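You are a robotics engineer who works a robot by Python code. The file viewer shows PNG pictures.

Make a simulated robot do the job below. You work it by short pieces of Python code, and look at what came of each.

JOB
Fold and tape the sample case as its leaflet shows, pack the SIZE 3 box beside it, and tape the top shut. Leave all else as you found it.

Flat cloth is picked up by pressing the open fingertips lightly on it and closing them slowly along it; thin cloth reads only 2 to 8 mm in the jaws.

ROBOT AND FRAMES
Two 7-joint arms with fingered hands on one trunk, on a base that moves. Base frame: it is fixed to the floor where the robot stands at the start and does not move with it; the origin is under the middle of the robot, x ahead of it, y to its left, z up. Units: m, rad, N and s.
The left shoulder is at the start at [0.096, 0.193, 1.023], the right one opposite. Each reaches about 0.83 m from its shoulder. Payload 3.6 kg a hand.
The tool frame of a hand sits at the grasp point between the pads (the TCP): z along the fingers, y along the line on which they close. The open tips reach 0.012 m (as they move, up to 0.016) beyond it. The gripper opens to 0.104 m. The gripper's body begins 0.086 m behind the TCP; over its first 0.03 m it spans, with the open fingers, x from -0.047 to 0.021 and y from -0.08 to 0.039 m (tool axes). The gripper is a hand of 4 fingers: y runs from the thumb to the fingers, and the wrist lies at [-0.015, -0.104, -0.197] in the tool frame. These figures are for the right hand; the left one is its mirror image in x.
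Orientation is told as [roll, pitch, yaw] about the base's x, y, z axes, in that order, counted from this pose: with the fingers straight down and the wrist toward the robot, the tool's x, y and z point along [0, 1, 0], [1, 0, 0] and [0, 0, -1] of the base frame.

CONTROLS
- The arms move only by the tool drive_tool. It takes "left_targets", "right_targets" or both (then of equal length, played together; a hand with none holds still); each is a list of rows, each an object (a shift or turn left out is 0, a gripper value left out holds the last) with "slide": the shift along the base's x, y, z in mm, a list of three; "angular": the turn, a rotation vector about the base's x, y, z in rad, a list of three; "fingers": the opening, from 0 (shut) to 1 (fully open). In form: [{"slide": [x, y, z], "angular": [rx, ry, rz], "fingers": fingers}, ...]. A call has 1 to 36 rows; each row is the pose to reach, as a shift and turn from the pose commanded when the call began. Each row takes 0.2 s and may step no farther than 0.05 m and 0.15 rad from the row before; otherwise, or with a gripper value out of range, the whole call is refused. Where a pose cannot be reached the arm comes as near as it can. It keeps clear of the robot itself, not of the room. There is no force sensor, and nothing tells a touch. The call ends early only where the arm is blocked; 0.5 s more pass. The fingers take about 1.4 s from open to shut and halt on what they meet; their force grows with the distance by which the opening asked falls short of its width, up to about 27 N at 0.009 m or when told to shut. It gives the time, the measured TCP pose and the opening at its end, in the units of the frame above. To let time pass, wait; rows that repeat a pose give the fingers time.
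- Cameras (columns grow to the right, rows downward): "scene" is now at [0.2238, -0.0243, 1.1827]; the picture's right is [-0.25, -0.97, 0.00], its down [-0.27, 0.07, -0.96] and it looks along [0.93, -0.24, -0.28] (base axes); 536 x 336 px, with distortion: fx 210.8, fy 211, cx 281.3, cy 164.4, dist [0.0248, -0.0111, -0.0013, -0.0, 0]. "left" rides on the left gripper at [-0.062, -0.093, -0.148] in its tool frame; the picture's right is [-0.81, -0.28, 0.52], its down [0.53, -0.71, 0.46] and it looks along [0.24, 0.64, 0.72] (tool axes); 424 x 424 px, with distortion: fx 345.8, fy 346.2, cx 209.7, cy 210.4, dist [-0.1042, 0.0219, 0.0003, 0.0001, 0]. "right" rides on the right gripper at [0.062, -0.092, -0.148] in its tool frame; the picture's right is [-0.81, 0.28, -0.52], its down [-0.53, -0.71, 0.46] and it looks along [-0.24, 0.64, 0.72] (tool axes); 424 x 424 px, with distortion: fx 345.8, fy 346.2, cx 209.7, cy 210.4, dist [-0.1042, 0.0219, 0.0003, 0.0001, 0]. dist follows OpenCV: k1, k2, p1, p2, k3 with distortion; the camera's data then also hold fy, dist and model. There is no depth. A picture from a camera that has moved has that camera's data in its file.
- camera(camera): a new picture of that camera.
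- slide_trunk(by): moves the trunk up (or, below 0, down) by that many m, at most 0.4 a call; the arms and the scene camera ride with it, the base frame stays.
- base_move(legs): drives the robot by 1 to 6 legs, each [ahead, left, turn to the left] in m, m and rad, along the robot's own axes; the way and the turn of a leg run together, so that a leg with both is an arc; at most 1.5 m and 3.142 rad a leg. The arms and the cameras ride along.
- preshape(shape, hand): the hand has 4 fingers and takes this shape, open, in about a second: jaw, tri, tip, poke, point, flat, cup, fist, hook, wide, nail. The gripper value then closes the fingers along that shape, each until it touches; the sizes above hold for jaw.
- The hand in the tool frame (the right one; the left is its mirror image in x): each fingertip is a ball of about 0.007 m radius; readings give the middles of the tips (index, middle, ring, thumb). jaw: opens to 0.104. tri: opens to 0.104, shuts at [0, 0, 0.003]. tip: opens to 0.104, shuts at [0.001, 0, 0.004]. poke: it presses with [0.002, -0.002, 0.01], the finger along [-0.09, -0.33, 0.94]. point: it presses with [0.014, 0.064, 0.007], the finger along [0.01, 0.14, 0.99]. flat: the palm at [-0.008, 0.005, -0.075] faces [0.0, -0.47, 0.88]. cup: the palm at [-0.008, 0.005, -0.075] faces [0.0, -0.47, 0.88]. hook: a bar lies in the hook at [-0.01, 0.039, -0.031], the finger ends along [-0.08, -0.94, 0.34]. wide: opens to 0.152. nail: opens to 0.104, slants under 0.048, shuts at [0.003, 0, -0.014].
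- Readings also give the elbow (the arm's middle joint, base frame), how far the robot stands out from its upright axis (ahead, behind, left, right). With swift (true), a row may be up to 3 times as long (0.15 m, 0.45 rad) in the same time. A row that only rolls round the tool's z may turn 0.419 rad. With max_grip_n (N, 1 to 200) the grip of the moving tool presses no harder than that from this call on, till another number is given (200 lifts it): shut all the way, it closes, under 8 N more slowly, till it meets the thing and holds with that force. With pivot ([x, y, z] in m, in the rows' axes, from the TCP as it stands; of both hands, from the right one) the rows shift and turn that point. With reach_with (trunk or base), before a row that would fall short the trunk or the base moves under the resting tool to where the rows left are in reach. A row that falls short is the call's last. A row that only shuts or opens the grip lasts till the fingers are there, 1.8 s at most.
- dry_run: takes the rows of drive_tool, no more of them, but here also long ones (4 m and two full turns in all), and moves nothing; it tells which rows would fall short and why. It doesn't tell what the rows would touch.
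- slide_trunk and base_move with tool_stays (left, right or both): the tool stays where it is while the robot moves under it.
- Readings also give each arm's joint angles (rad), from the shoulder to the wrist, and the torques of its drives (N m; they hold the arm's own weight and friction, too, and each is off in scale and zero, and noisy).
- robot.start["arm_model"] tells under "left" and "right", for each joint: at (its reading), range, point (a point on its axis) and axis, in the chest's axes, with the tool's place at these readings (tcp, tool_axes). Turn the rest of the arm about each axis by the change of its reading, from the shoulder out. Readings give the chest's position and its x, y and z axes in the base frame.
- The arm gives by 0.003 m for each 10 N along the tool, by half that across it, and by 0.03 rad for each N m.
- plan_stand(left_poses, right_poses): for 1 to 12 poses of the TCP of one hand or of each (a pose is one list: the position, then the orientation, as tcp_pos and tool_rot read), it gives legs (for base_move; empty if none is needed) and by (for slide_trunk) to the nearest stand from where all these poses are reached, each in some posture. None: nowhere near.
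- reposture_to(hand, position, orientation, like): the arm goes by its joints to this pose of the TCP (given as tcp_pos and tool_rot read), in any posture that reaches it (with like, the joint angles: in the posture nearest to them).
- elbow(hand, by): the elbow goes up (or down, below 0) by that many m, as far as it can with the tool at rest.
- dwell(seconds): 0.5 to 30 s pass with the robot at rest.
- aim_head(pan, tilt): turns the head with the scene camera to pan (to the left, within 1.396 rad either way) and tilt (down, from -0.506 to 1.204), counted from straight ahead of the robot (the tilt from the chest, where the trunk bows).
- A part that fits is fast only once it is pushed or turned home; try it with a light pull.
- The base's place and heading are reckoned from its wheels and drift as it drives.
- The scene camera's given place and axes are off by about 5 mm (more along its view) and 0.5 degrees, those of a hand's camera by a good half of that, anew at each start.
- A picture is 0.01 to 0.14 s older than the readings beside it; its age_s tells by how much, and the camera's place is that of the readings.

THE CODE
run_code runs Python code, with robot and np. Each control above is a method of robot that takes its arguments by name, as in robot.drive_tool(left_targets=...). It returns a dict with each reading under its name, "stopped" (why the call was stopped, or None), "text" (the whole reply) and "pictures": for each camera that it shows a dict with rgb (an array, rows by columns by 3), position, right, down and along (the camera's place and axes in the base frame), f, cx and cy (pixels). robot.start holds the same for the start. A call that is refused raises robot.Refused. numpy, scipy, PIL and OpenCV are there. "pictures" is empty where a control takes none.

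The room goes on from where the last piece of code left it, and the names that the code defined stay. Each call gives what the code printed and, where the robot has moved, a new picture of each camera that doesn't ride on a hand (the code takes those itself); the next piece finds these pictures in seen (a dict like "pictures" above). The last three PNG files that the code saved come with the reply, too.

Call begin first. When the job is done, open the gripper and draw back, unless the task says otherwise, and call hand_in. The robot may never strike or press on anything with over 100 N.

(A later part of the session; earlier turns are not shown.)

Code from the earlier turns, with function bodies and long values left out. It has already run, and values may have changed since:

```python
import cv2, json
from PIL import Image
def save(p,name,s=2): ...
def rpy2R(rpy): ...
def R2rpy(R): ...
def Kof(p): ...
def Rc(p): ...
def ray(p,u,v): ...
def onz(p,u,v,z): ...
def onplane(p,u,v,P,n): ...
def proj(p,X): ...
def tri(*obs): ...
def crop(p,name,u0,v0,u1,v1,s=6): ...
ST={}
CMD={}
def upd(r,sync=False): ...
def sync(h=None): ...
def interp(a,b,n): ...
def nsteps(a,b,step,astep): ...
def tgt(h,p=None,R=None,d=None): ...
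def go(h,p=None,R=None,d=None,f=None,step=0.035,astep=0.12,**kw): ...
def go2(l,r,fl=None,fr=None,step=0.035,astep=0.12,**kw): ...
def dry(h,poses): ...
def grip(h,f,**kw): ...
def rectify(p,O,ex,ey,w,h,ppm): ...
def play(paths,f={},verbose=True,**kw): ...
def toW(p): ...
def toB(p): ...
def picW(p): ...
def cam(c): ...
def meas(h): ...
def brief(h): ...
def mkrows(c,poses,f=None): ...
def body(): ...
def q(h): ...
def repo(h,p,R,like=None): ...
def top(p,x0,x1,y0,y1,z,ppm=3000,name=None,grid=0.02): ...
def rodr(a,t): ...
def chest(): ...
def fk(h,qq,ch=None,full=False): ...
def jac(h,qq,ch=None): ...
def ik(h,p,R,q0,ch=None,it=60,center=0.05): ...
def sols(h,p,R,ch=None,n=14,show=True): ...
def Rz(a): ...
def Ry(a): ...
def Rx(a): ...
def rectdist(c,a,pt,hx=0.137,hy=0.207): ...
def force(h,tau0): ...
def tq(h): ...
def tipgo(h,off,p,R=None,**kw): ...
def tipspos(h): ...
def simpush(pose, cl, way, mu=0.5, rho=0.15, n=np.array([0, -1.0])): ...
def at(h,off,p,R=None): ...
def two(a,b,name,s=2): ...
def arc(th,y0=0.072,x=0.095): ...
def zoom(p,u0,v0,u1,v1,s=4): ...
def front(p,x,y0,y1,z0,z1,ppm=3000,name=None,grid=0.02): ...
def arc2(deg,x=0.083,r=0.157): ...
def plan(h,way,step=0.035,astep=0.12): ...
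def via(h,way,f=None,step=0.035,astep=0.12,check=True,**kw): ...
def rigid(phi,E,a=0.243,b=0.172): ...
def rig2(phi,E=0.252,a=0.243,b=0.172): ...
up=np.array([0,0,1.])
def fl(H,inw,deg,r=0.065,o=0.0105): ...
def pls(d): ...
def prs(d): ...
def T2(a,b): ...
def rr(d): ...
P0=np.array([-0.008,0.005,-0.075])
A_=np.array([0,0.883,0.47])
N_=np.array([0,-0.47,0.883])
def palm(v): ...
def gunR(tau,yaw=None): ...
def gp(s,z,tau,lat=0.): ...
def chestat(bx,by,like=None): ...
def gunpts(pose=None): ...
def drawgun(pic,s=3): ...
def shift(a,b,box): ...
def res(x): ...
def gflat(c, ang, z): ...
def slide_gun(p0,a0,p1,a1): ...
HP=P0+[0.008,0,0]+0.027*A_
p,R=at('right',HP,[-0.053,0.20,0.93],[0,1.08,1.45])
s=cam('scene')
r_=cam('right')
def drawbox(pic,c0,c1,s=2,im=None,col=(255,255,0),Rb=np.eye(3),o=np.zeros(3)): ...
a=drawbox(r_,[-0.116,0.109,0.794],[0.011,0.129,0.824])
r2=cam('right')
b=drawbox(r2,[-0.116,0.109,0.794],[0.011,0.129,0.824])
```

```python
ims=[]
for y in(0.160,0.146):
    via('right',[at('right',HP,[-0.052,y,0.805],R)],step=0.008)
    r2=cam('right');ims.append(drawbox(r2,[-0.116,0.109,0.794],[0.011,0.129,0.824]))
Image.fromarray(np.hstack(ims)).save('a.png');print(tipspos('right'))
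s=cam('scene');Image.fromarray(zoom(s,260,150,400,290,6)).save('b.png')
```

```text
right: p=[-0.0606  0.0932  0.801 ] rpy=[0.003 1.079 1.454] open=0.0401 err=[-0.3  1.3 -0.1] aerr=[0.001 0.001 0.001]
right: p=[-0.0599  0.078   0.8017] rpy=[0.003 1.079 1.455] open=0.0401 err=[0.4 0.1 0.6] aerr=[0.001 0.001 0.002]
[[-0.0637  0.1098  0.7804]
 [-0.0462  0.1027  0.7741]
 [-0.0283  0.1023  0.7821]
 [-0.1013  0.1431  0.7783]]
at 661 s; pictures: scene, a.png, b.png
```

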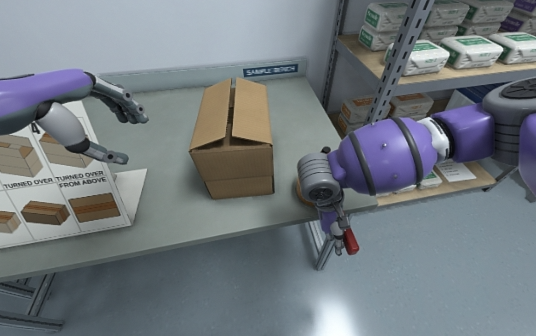

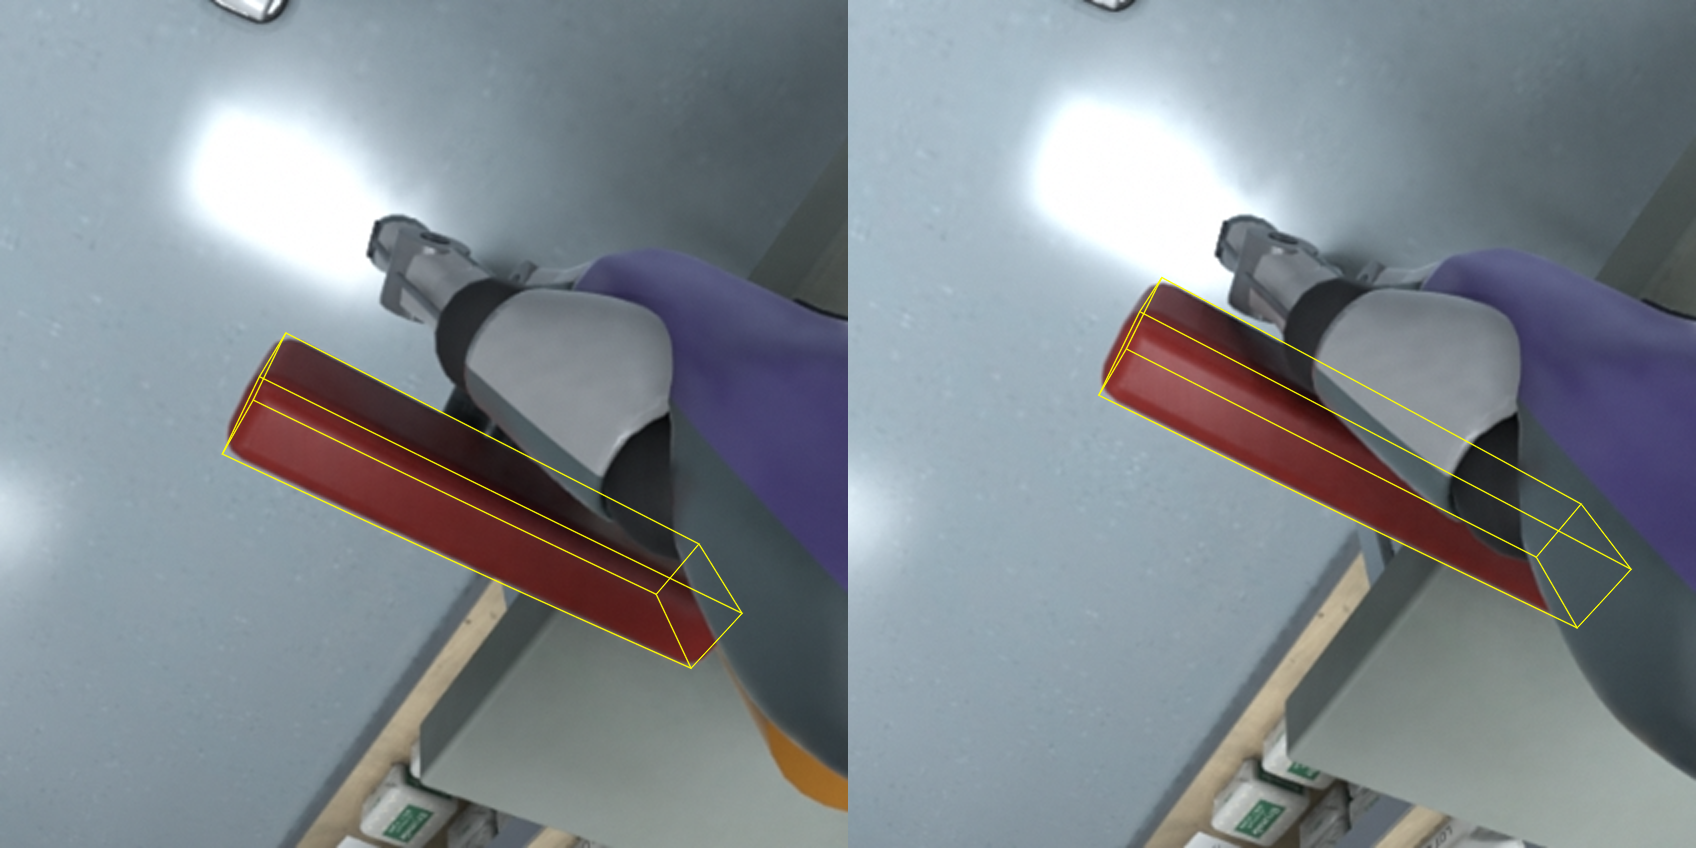

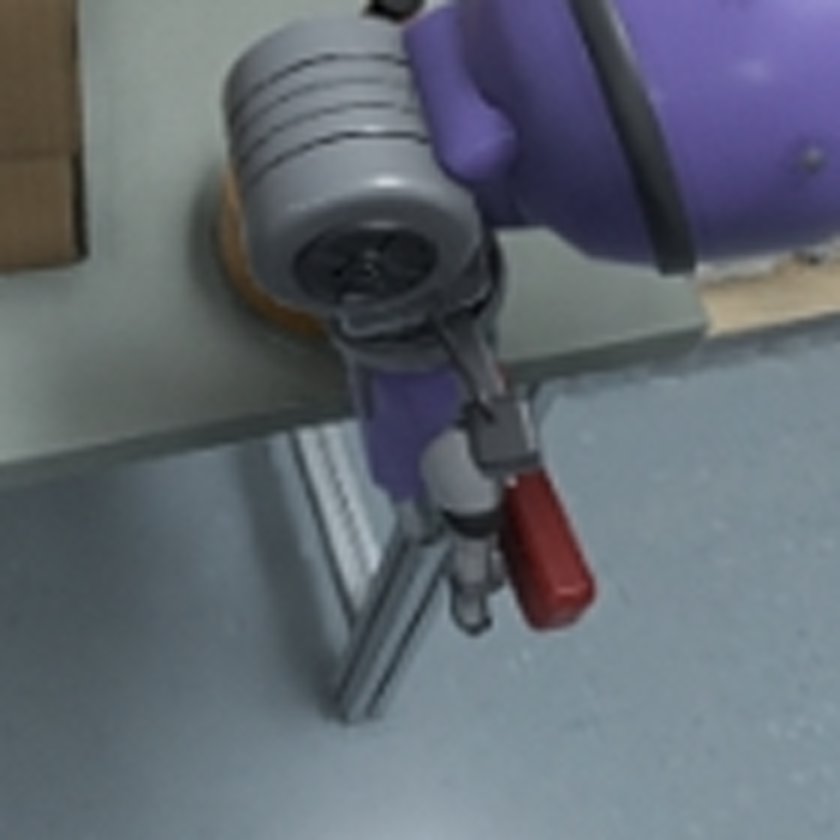

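```python
ims=[]
for y in(0.140,0.134):
    via('right',[at('right',HP,[-0.052,y,0.805],R)],step=0.004)
    r2=cam('right');ims.append(drawbox(r2,[-0.116,0.109,0.794],[0.011,0.129,0.824]));print(tipspos('right'))
Image.fromarray(np.hstack(ims)).save('a.png')
s=cam('scene');Image.fromarray(zoom(s,260,150,400,290,6)).save('b.png')
```

```text
right: p=[-0.0606  0.0721  0.8012] rpy=[0.004 1.078 1.453] open=0.0401 err=[-0.4  0.2  0.1] aerr=[ 0.002  0.002 -0.001]
[[-0.0644  0.1039  0.7799]
 [-0.0469  0.0968  0.7736]
 [-0.029   0.0964  0.7816]
 [-0.1019  0.1373  0.7778]]
right: p=[-0.0602  0.0668  0.8015] rpy=[0.004 1.078 1.451] open=0.0401 err=[0.1 0.8 0.4] aerr=[ 0.002  0.002 -0.003]
[[-0.0638  0.0985  0.7802]
 [-0.0464  0.0914  0.7739]
 [-0.0285  0.0909  0.7819]
 [-0.1013  0.132   0.7781]]
at 662 s; pictures: scene, a.png, b.png
```

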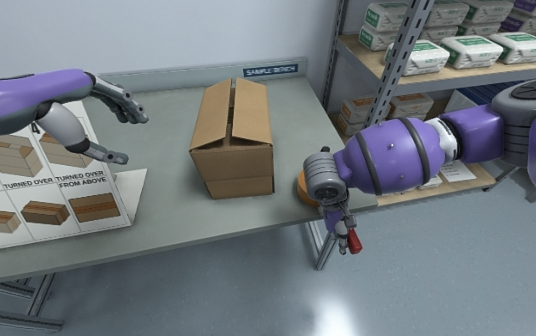

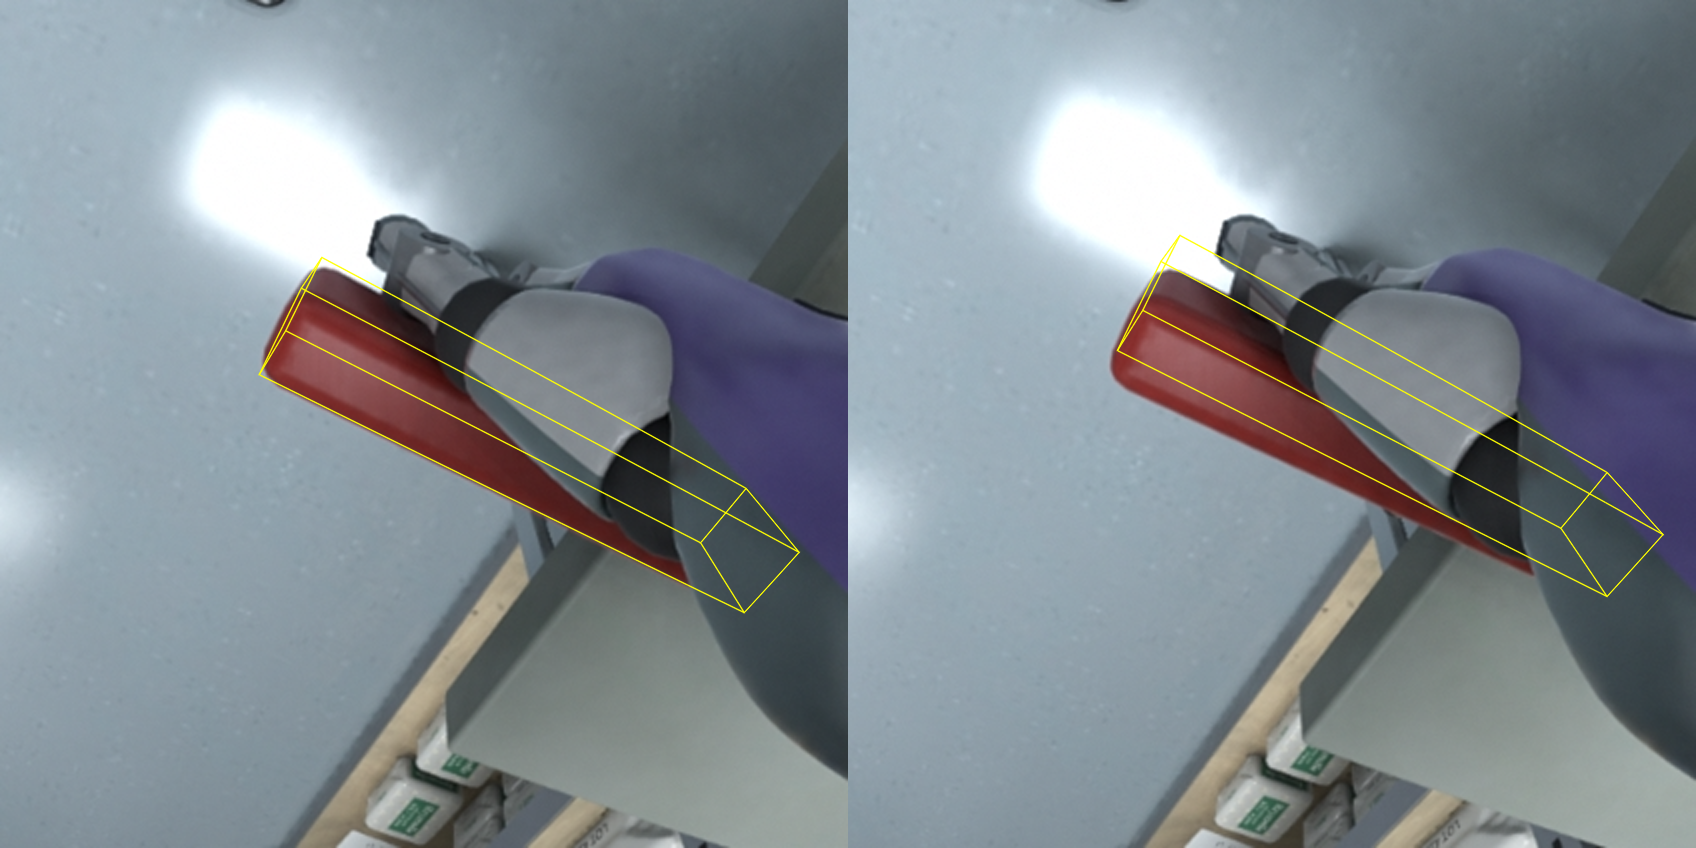

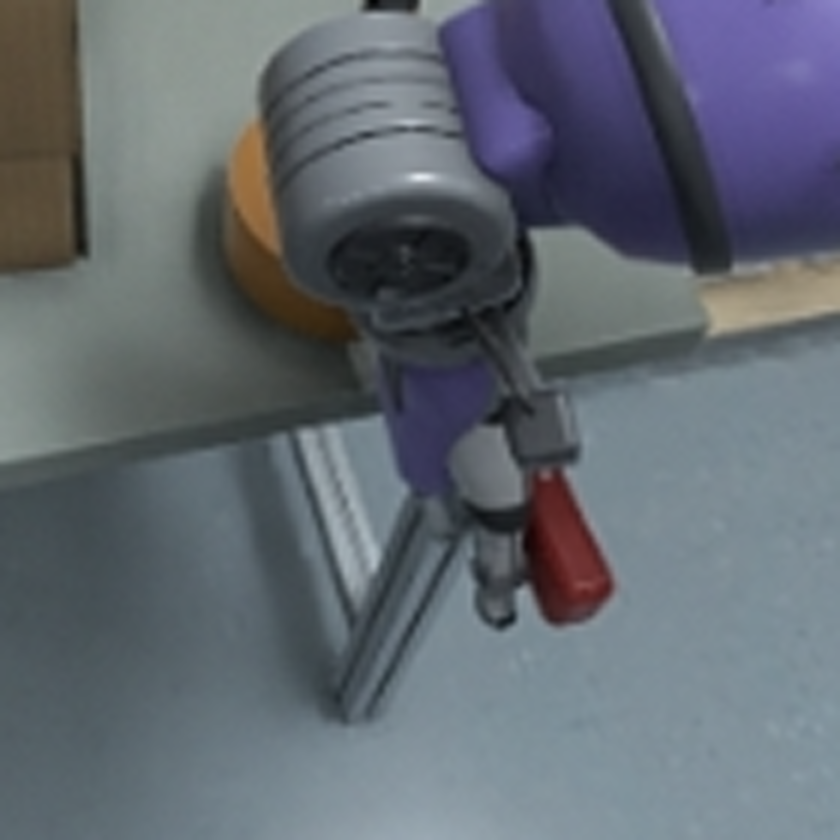

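```python
via('right',[at('right',HP,[-0.052,0.134,0.808],R)],step=0.004)
grip('right',0,max_grip_n=10);upd(robot.dwell(seconds=1));print(palm(ST['right_fingertips']))
r1=cam('right')
grip('right',0,max_grip_n=200);upd(robot.dwell(seconds=1));print(palm(ST['right_fingertips']),brief('right'))
r2=cam('right')
Image.fromarray(np.hstack([drawbox(x,[-0.116,0.109,0.794],[0.011,0.129,0.824]) for x in(r1,r2)])).save('a.png')
s=cam('scene');Image.fromarray(zoom(s,260,130,420,290,6)).save('b.png')
```

```text
right: p=[-0.0597  0.0665  0.8038] rpy=[0.004 1.078 1.451] open=0.0401 err=[ 0.6  0.6 -0.3] aerr=[ 0.002  0.002 -0.003]
right: p=[-0.0598  0.0662  0.8034] rpy=[0.008 1.082 1.456] open=0.0271 err=[ 0.4  0.2 -0.7] aerr=[-0.002  0.004 -0.001]
[[ 0.0073  0.0364  0.0389]
 [-0.0103  0.0237  0.0361]
 [-0.0264  0.0258  0.0361]
 [ 0.0498  0.0542  0.0083]]
right: p=[-0.0613  0.0661  0.8041] rpy=[0.013 1.084 1.464] open=0.0195 err=[-1.1  0.1  0. ] aerr=[-0.003  0.007  0.003]
[[ 0.0069  0.022   0.0383]
 [-0.0104  0.0101  0.0335]
 [-0.0274  0.0143  0.0299]
 [ 0.0505  0.0546  0.009 ]] right: p=[-0.0612  0.066   0.8042] rpy=[0.01  1.086 1.456] open=0.0139 err=[-0.9  0.   0.1] aerr=[-0.005  0.005 -0.003]
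at 666 s; pictures: scene, a.png, b.png
```

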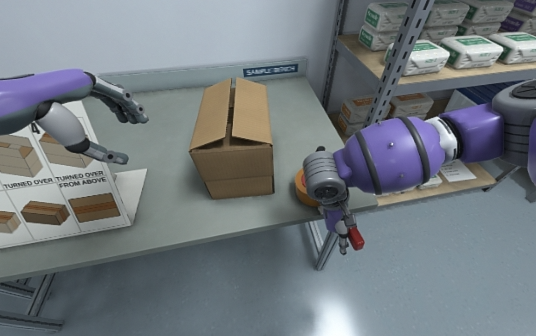

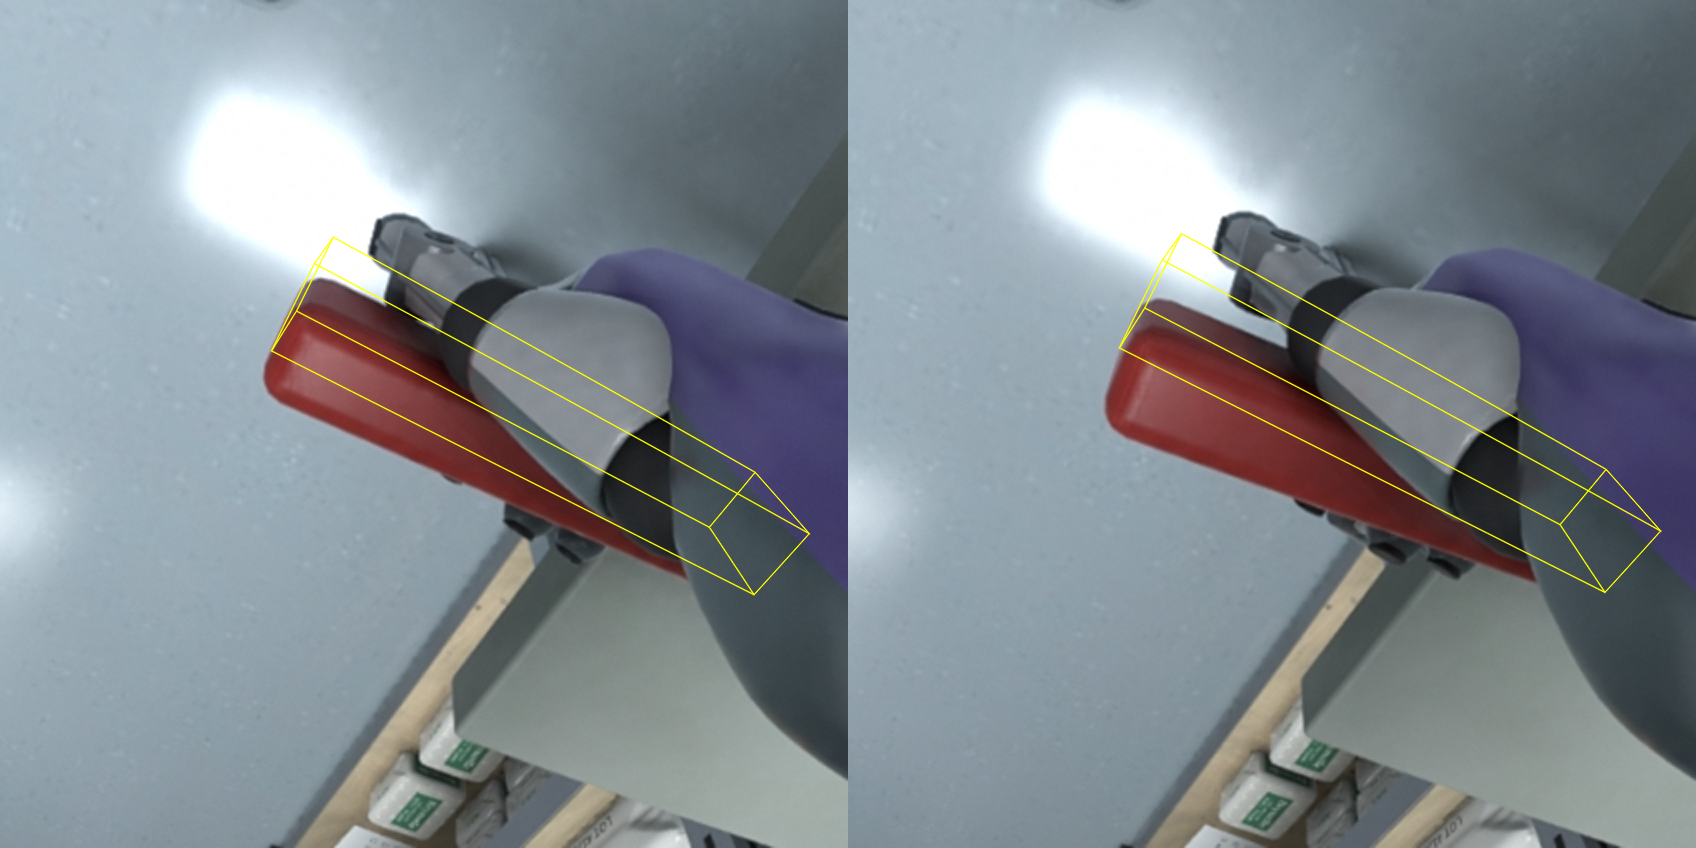

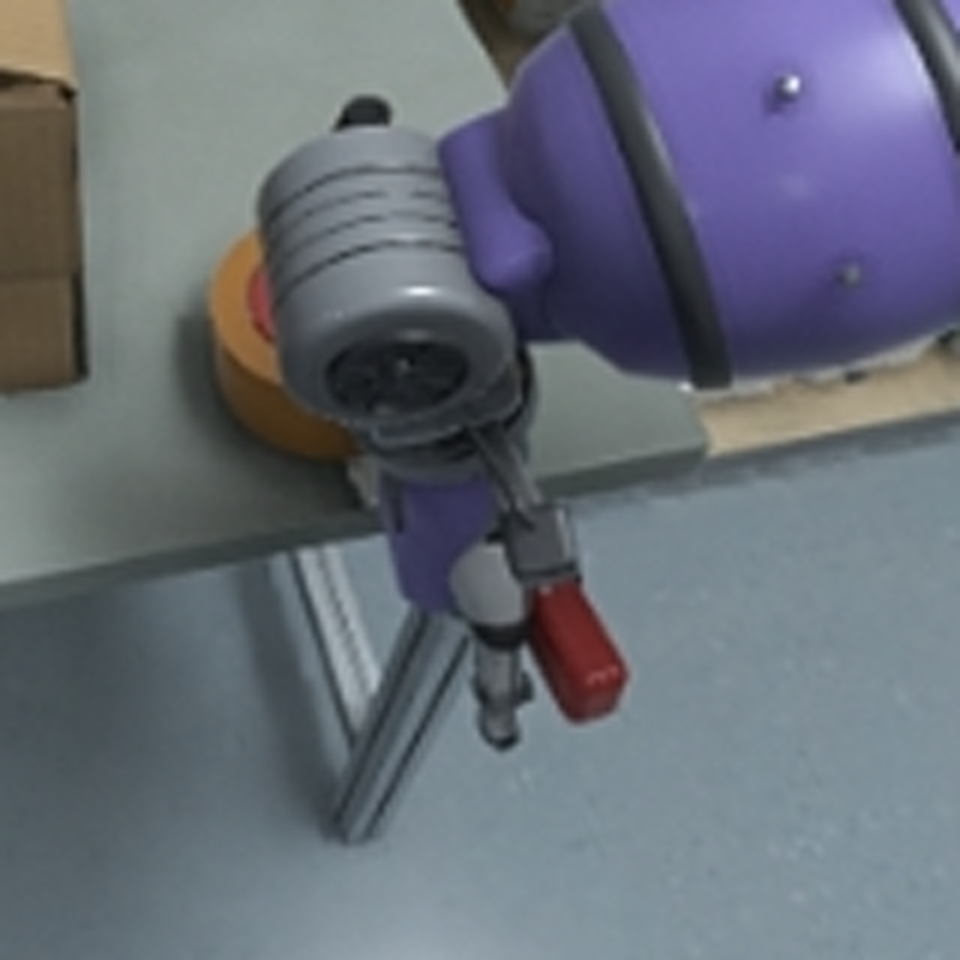

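```python
upd(robot.dwell(seconds=2));print(palm(ST['right_fingertips']),ST['right_opening'])
s0=cam('scene');r0=cam('right')
go('right',d=[0.0,0,0.02],step=0.005);upd(robot.dwell(seconds=1));print(palm(ST['right_fingertips']),ST['right_opening'])
s1=cam('scene');r1=cam('right')
two(r0,r1,'a.png');Image.fromarray(np.hstack([zoom(x,260,120,420,280,5) for x in(s0,s1)])).save('b.png')
```

```text
[[ 0.0064  0.0086  0.0371]
 [-0.0095  0.0041  0.0337]
 [-0.0276  0.0088  0.0285]
 [ 0.0505  0.0546  0.009 ]] 0.0093
right: p=[-0.0596  0.0654  0.8252] rpy=[0.014 1.079 1.465] open=0.0052 err=[ 0.7 -0.5  1.1] aerr=[0.002 0.006 0.003]
[[ 0.0069  0.0024  0.0349]
 [-0.0101 -0.0002  0.0314]
 [-0.0266  0.0058  0.0279]
 [ 0.0505  0.0546  0.009 ]] 0.0047
at 671 s; pictures: scene, a.png, b.png
```

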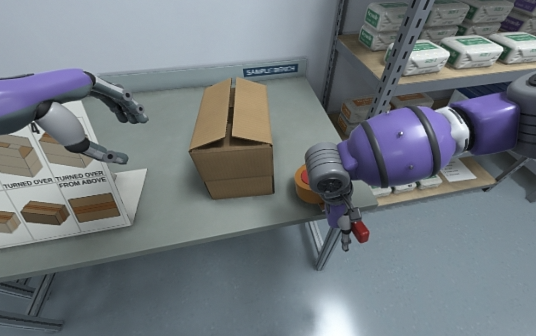

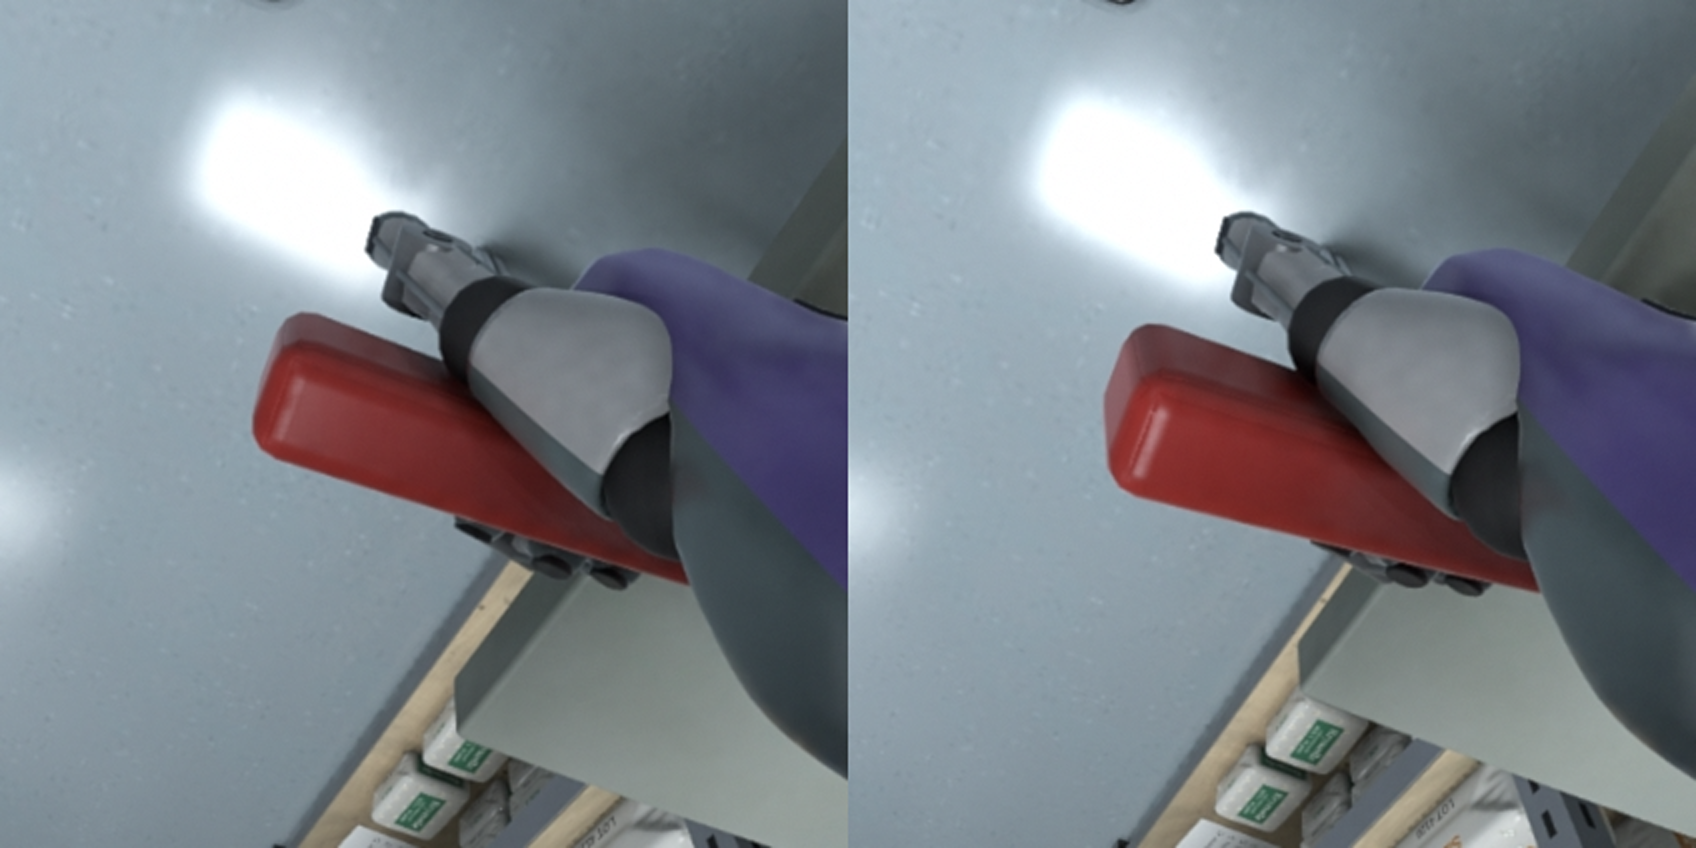

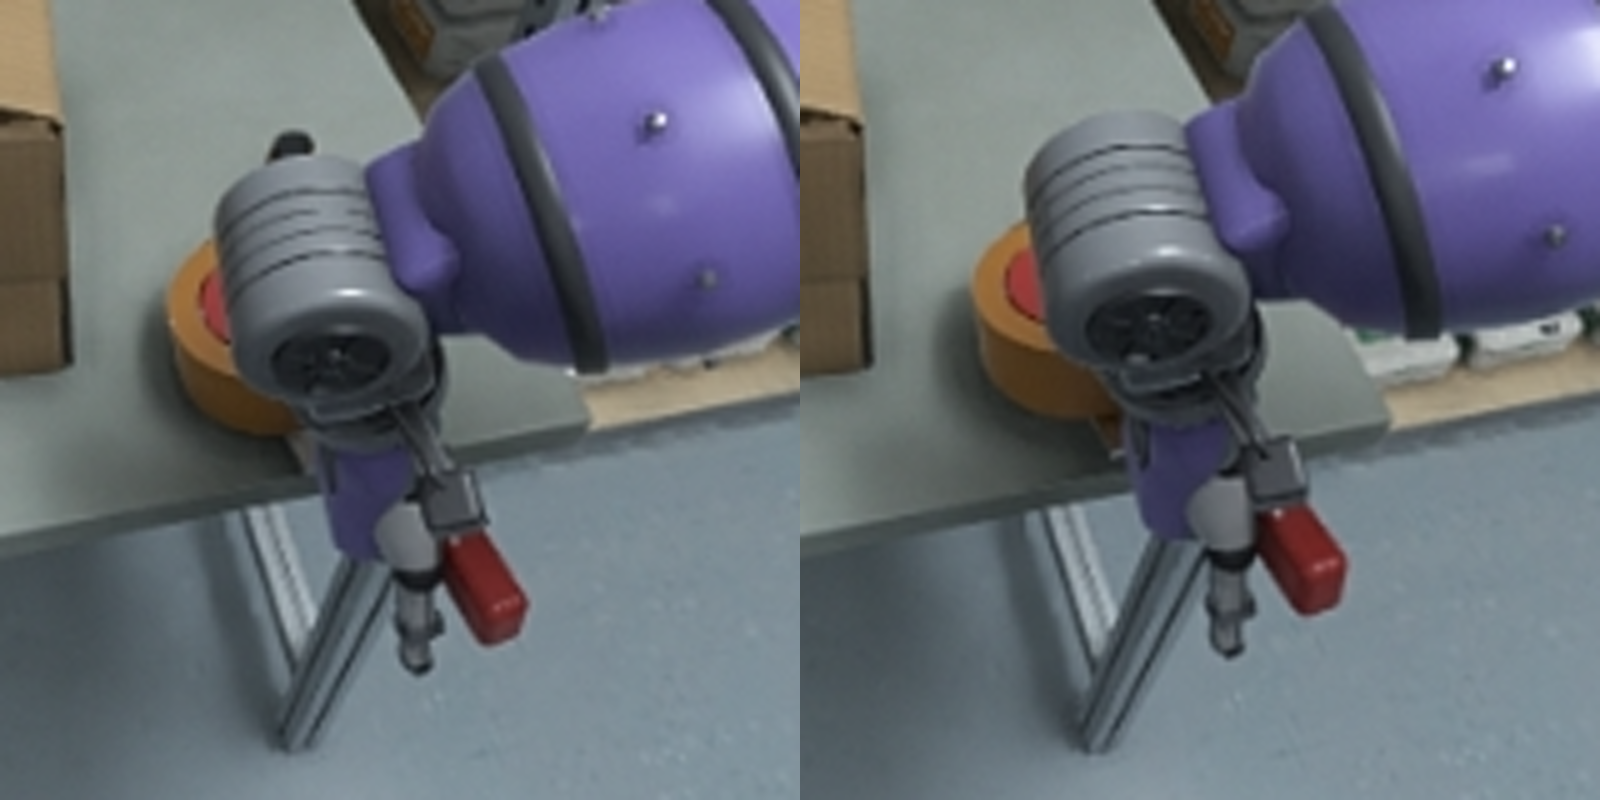

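```python
def camT(h):
    pic=cam(h);p,R=meas(h);return R.T@(pic['position']-p),R.T@Rc(pic)
CT={h:camT(h) for h in('left','right')}
print(CT)
def lookpose(h,c,t,roll):
    c=np.array(c,float);a=np.array(t)-c;a/=np.linalg.norm(a);r=np.cross(a,up);r/=np.linalg.norm(r);d=np.cross(a,r)
    Rcam=np.array([r,d,a]).T@Rz(roll);R=Rcam@CT[h][1].T;U,_,V=np.linalg.svd(R);R=U@V;return c-R@CT[h][0],R
def lookopts(h,c,t,rolls=np.arange(-3,3.1,0.5)):
    q0=np.array(ST[h+'_joint angles'])
    for ro in rolls:
        p,R=lookpose(h,c,t,ro);qq,e,mg,pts=ik(h,p,R,q0,None)
        if e<0.003: print(ro,p.round(3),R2rpy(R).round(2),qq.round(2),round(mg,2),'wrist',(p+R@[0.015 if h=='left' else -0.015,-0.104,-0.197]).round(2))
q('left');lookopts('left',[-0.06,0.48,0.92],[0.04,0.12,0.82])
```

```text
{'left': (array([-0.0617, -0.0922, -0.149 ]), array([[-0.8101,  0.5339,  0.2424],
       [-0.2758, -0.7118,  0.646 ],
       [ 0.5174,  0.4564,  0.7238]])), 'right': (array([ 0.062 , -0.091 , -0.1475]), array([[-0.8087, -0.5346, -0.2455],
       [ 0.2745, -0.712 ,  0.6463],
       [-0.5203,  0.4552,  0.7225]]))}
left [1.19, 1.11, -0.325, 2.475, 1.136, -1.302, 0.82] [9.94, 8.9, 4.9, -0.5, -0.15, 0.96, -0.14]
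-3.0 [-0.014  0.301  0.907] [ 2.33  1.09 -1.68] [ 0.1  -0.03 -0.14  2.28  0.96 -1.12  2.48] 0.23 wrist [-0.15  0.48  0.94]
-2.5 [-0.03   0.298  0.901] [-2.89  1.07 -0.86] [ 0.18  0.39 -0.38  2.16  1.3  -0.62  1.94] 0.36 wrist [-0.15  0.49  0.9 ]
-2.0 [-0.042  0.298  0.889] [-2.25  0.77 -0.47] [ 0.26  0.47 -0.44  1.99  1.77 -0.59  1.07] 0.52 wrist [-0.13  0.5   0.86]
-1.5 [-0.047  0.301  0.872] [-1.88  0.39 -0.39] [ 0.33  0.4  -0.36  1.83  1.9  -0.83  0.46] 0.68 wrist [-0.09  0.52  0.84]
-1.0 [-0.044  0.306  0.856] [-1.57  0.02 -0.45] [ 0.46  0.4  -0.37  1.71  1.93 -1.   -0.02] 0.8 wrist [-0.05  0.53  0.84]
-0.5 [-0.033  0.313  0.844] [-1.21 -0.31 -0.64] [ 0.6   0.45 -0.44  1.65  1.94 -1.07 -0.43] 0.85 wrist [-0.01  0.53  0.86]
0.0 [-0.017  0.319  0.839] [-0.74 -0.55 -0.97] [ 0.74  0.53 -0.56  1.67  1.91 -1.06 -0.78] 0.85 wrist [0.01 0.53 0.9 ]
0.5 [-0.     0.322  0.842] [-0.17 -0.6  -1.42] [ 0.91  0.66 -0.75  1.76  1.88 -0.93 -1.1 ] 0.75 wrist [0.02 0.52 0.94]
1.0 [0.013 0.323 0.853] [ 0.36 -0.44 -1.82] [ 1.03  0.75 -0.9   1.91  1.73 -0.8  -1.32] 0.6 wrist [0.   0.51 0.98]
1.5 [0.021 0.321 0.869] [ 0.76 -0.15 -2.07] [ 1.2   0.85 -1.13  2.08  1.46 -0.62 -1.45] 0.44 wrist [-0.03  0.49  1.  ]
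2.0 [0.02  0.316 0.886] [ 1.08  0.21 -2.19] [ 1.32  0.9  -1.35  2.23  0.96 -0.49 -1.4 ] 0.29 wrist [-0.07  0.48  1.01]
2.5 [0.011 0.309 0.899] [ 1.41  0.59 -2.19] [ 1.3   0.92 -1.47  2.32  0.36 -0.47 -1.38] 0.2 wrist [-0.11  0.47  1.  ]
3.0 [-0.004  0.303  0.906] [ 1.88  0.94 -1.99] [ 1.25  0.93 -1.57  2.32 -0.23 -0.44 -1.41] 0.19 wrist [-0.14  0.47  0.96]
at 671 s; pictures: none, as the robot has not moved
```

```python
p,R_=lookpose('left',[-0.10,0.50,0.93],[0.06,0.12,0.83],0.0)
via('left',[(np.array([-0.03,0.46,1.06]),CMD['left'][1]),(p+[0,0.05,0.10],R_),(p,R_)],f=1.0)
l=cam('left');save(l,'a.png',3);print(palm(ST['right_fingertips']),ST['right_opening'])
```

```text
DRY: left hand would fall short: row 1, 2, 3, 4, 5 (row 1: joint 4 at its end (1 is at the shoulder); short by 0.023 m and 0.0 rad; another posture of the arm reaches the last pose; with reach_with the robot looks for a place from which the rows are in reach)
left fingertips at the last pose, as now bent (base frame): [[0.808, -0.31, 0.872], [0.822, -0.307, 0.862], [0.836, -0.303, 0.855], [0.779, -0.263, 0.833]]
[[ 0.0069  0.0024  0.0349]
 [-0.0101 -0.0002  0.0314]
 [-0.0266  0.0058  0.0279]
 [ 0.0505  0.0546  0.009 ]] 0.0047
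at 671 s; pictures: scene, a.png
```

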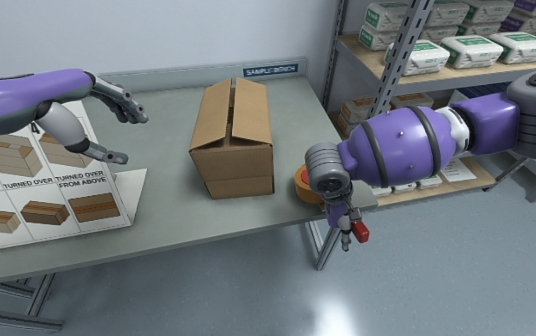

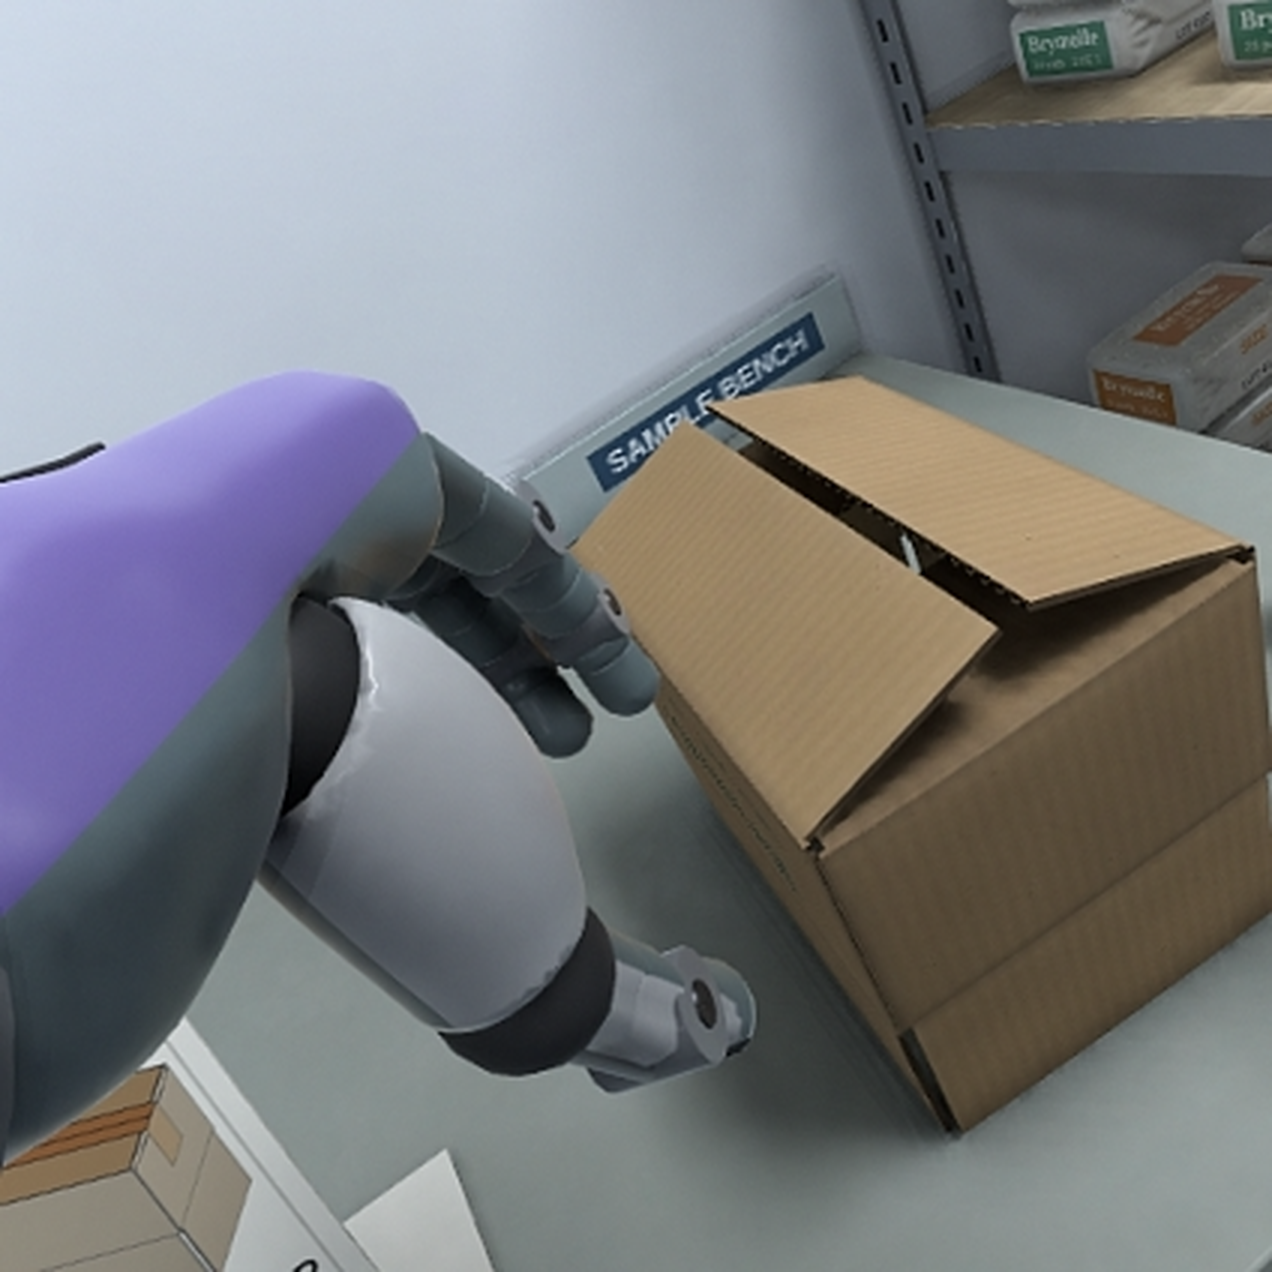

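```python
p,R_=lookpose('left',[-0.135,0.48,0.92],[0.12,0.12,0.83],0.0);print(p,R2rpy(R_))
via('left',[(np.array([0.01,0.46,1.0]),rpy2R([-0.3,-0.35,-0.4])),(p+[0,0.05,0.05],R_),(p,R_)],f=1.0)
l=cam('left');save(l,'a.png',3);print(palm(ST['right_fingertips']),ST['right_opening'])
```

```text
[-0.0372  0.339   0.849 ] [-0.7679 -0.6044 -0.6127]
left: p=[-0.037   0.3423  0.849 ] rpy=[-0.764 -0.599 -0.618] open=0.0972 err=[ 0.1  3.3 -0. ] aerr=[ 0.006  0.003 -0.003]
[[ 0.0061  0.0012  0.0348]
 [-0.0101 -0.0002  0.0314]
 [-0.0266  0.0046  0.0284]
 [ 0.0505  0.0546  0.009 ]] 0.0045
at 675 s; pictures: scene, a.png
```

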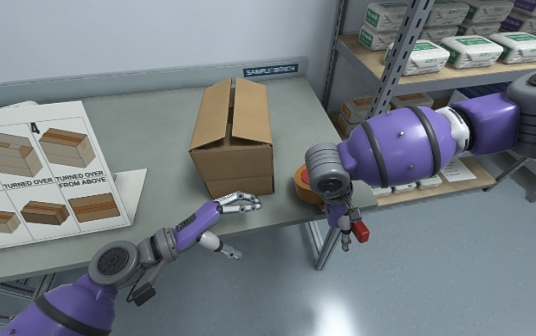

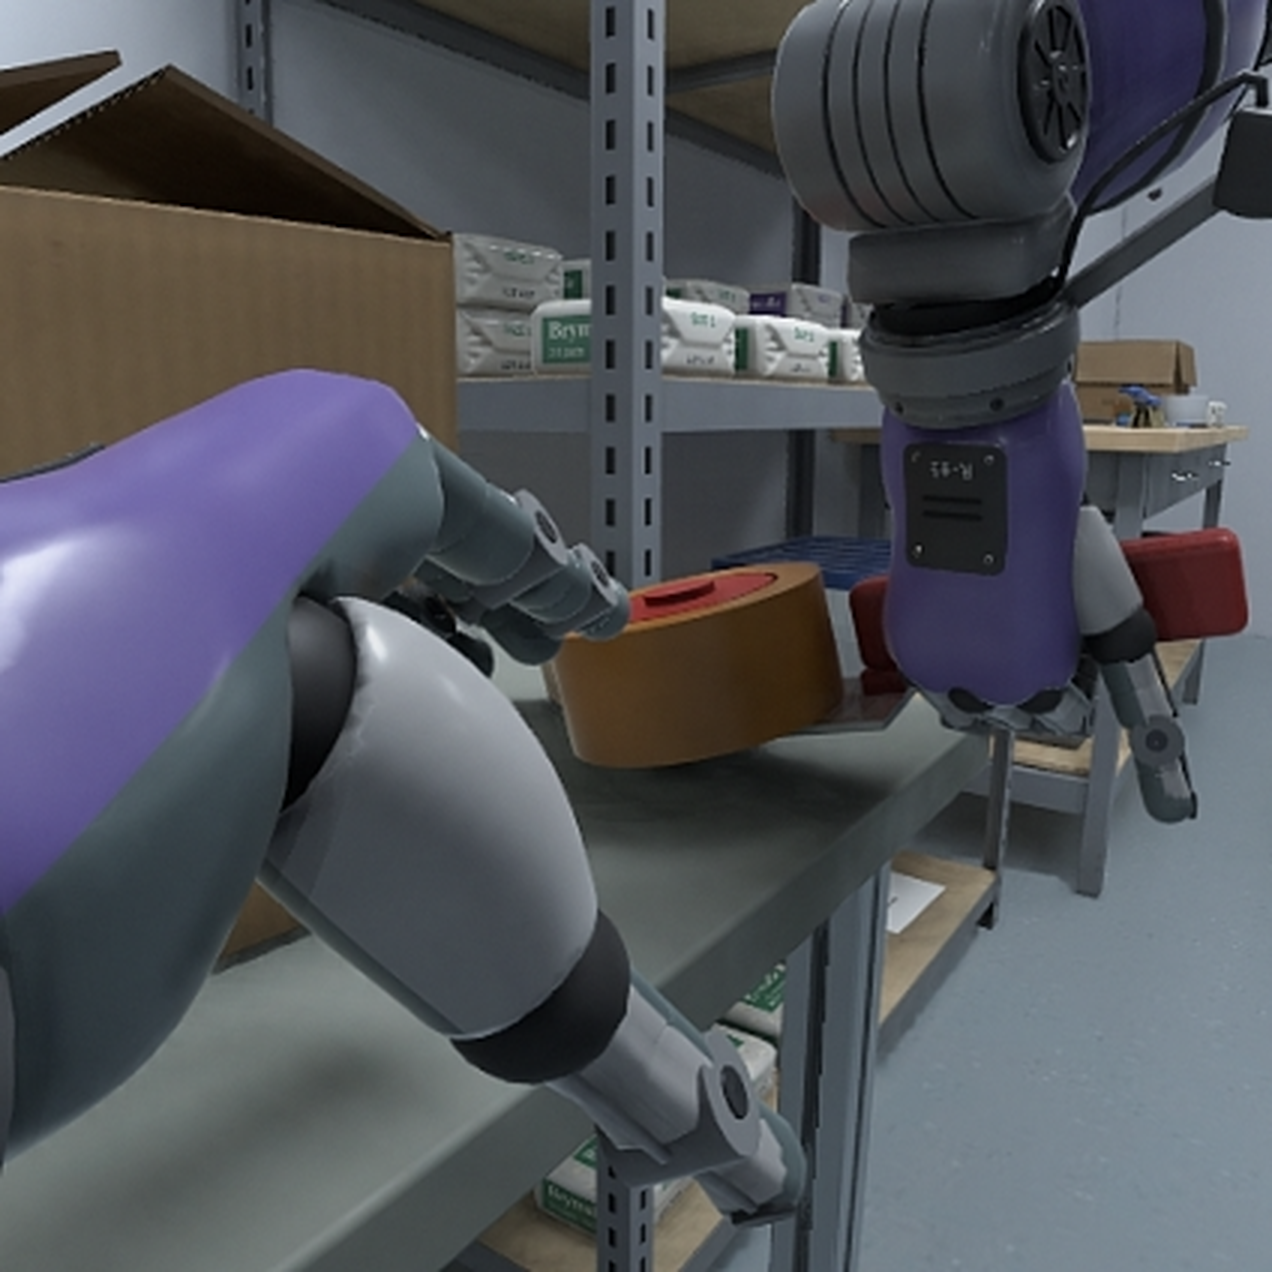

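```python
ims=[]
for d in([0.01,0,0.015],[0.015,0,0.015],[0.01,0,0.015]):
    go('right',d=d,step=0.005,verbose=False);upd(robot.dwell(seconds=0.7));print(palm(ST['right_fingertips'])[:3].ravel(),ST['right_opening'])
    l=cam('left');ims.append(zoom(l,120,100,424,300,3))
Image.fromarray(np.vstack(ims)).save('a.png');save(cam('right'),'b.png')
```

```text
[ 0.0058  0.0001  0.0353 -0.0099 -0.0017  0.0316 -0.0278  0.0052  0.0285] 0.0044
[ 0.0058  0.0001  0.0353 -0.0099 -0.0017  0.0316 -0.0278  0.0052  0.0285] 0.0043
[ 0.0058  0.0001  0.0353 -0.0099 -0.0017  0.0316 -0.0278  0.0052  0.0285] 0.0043
at 687 s; pictures: scene, a.png, b.png
```

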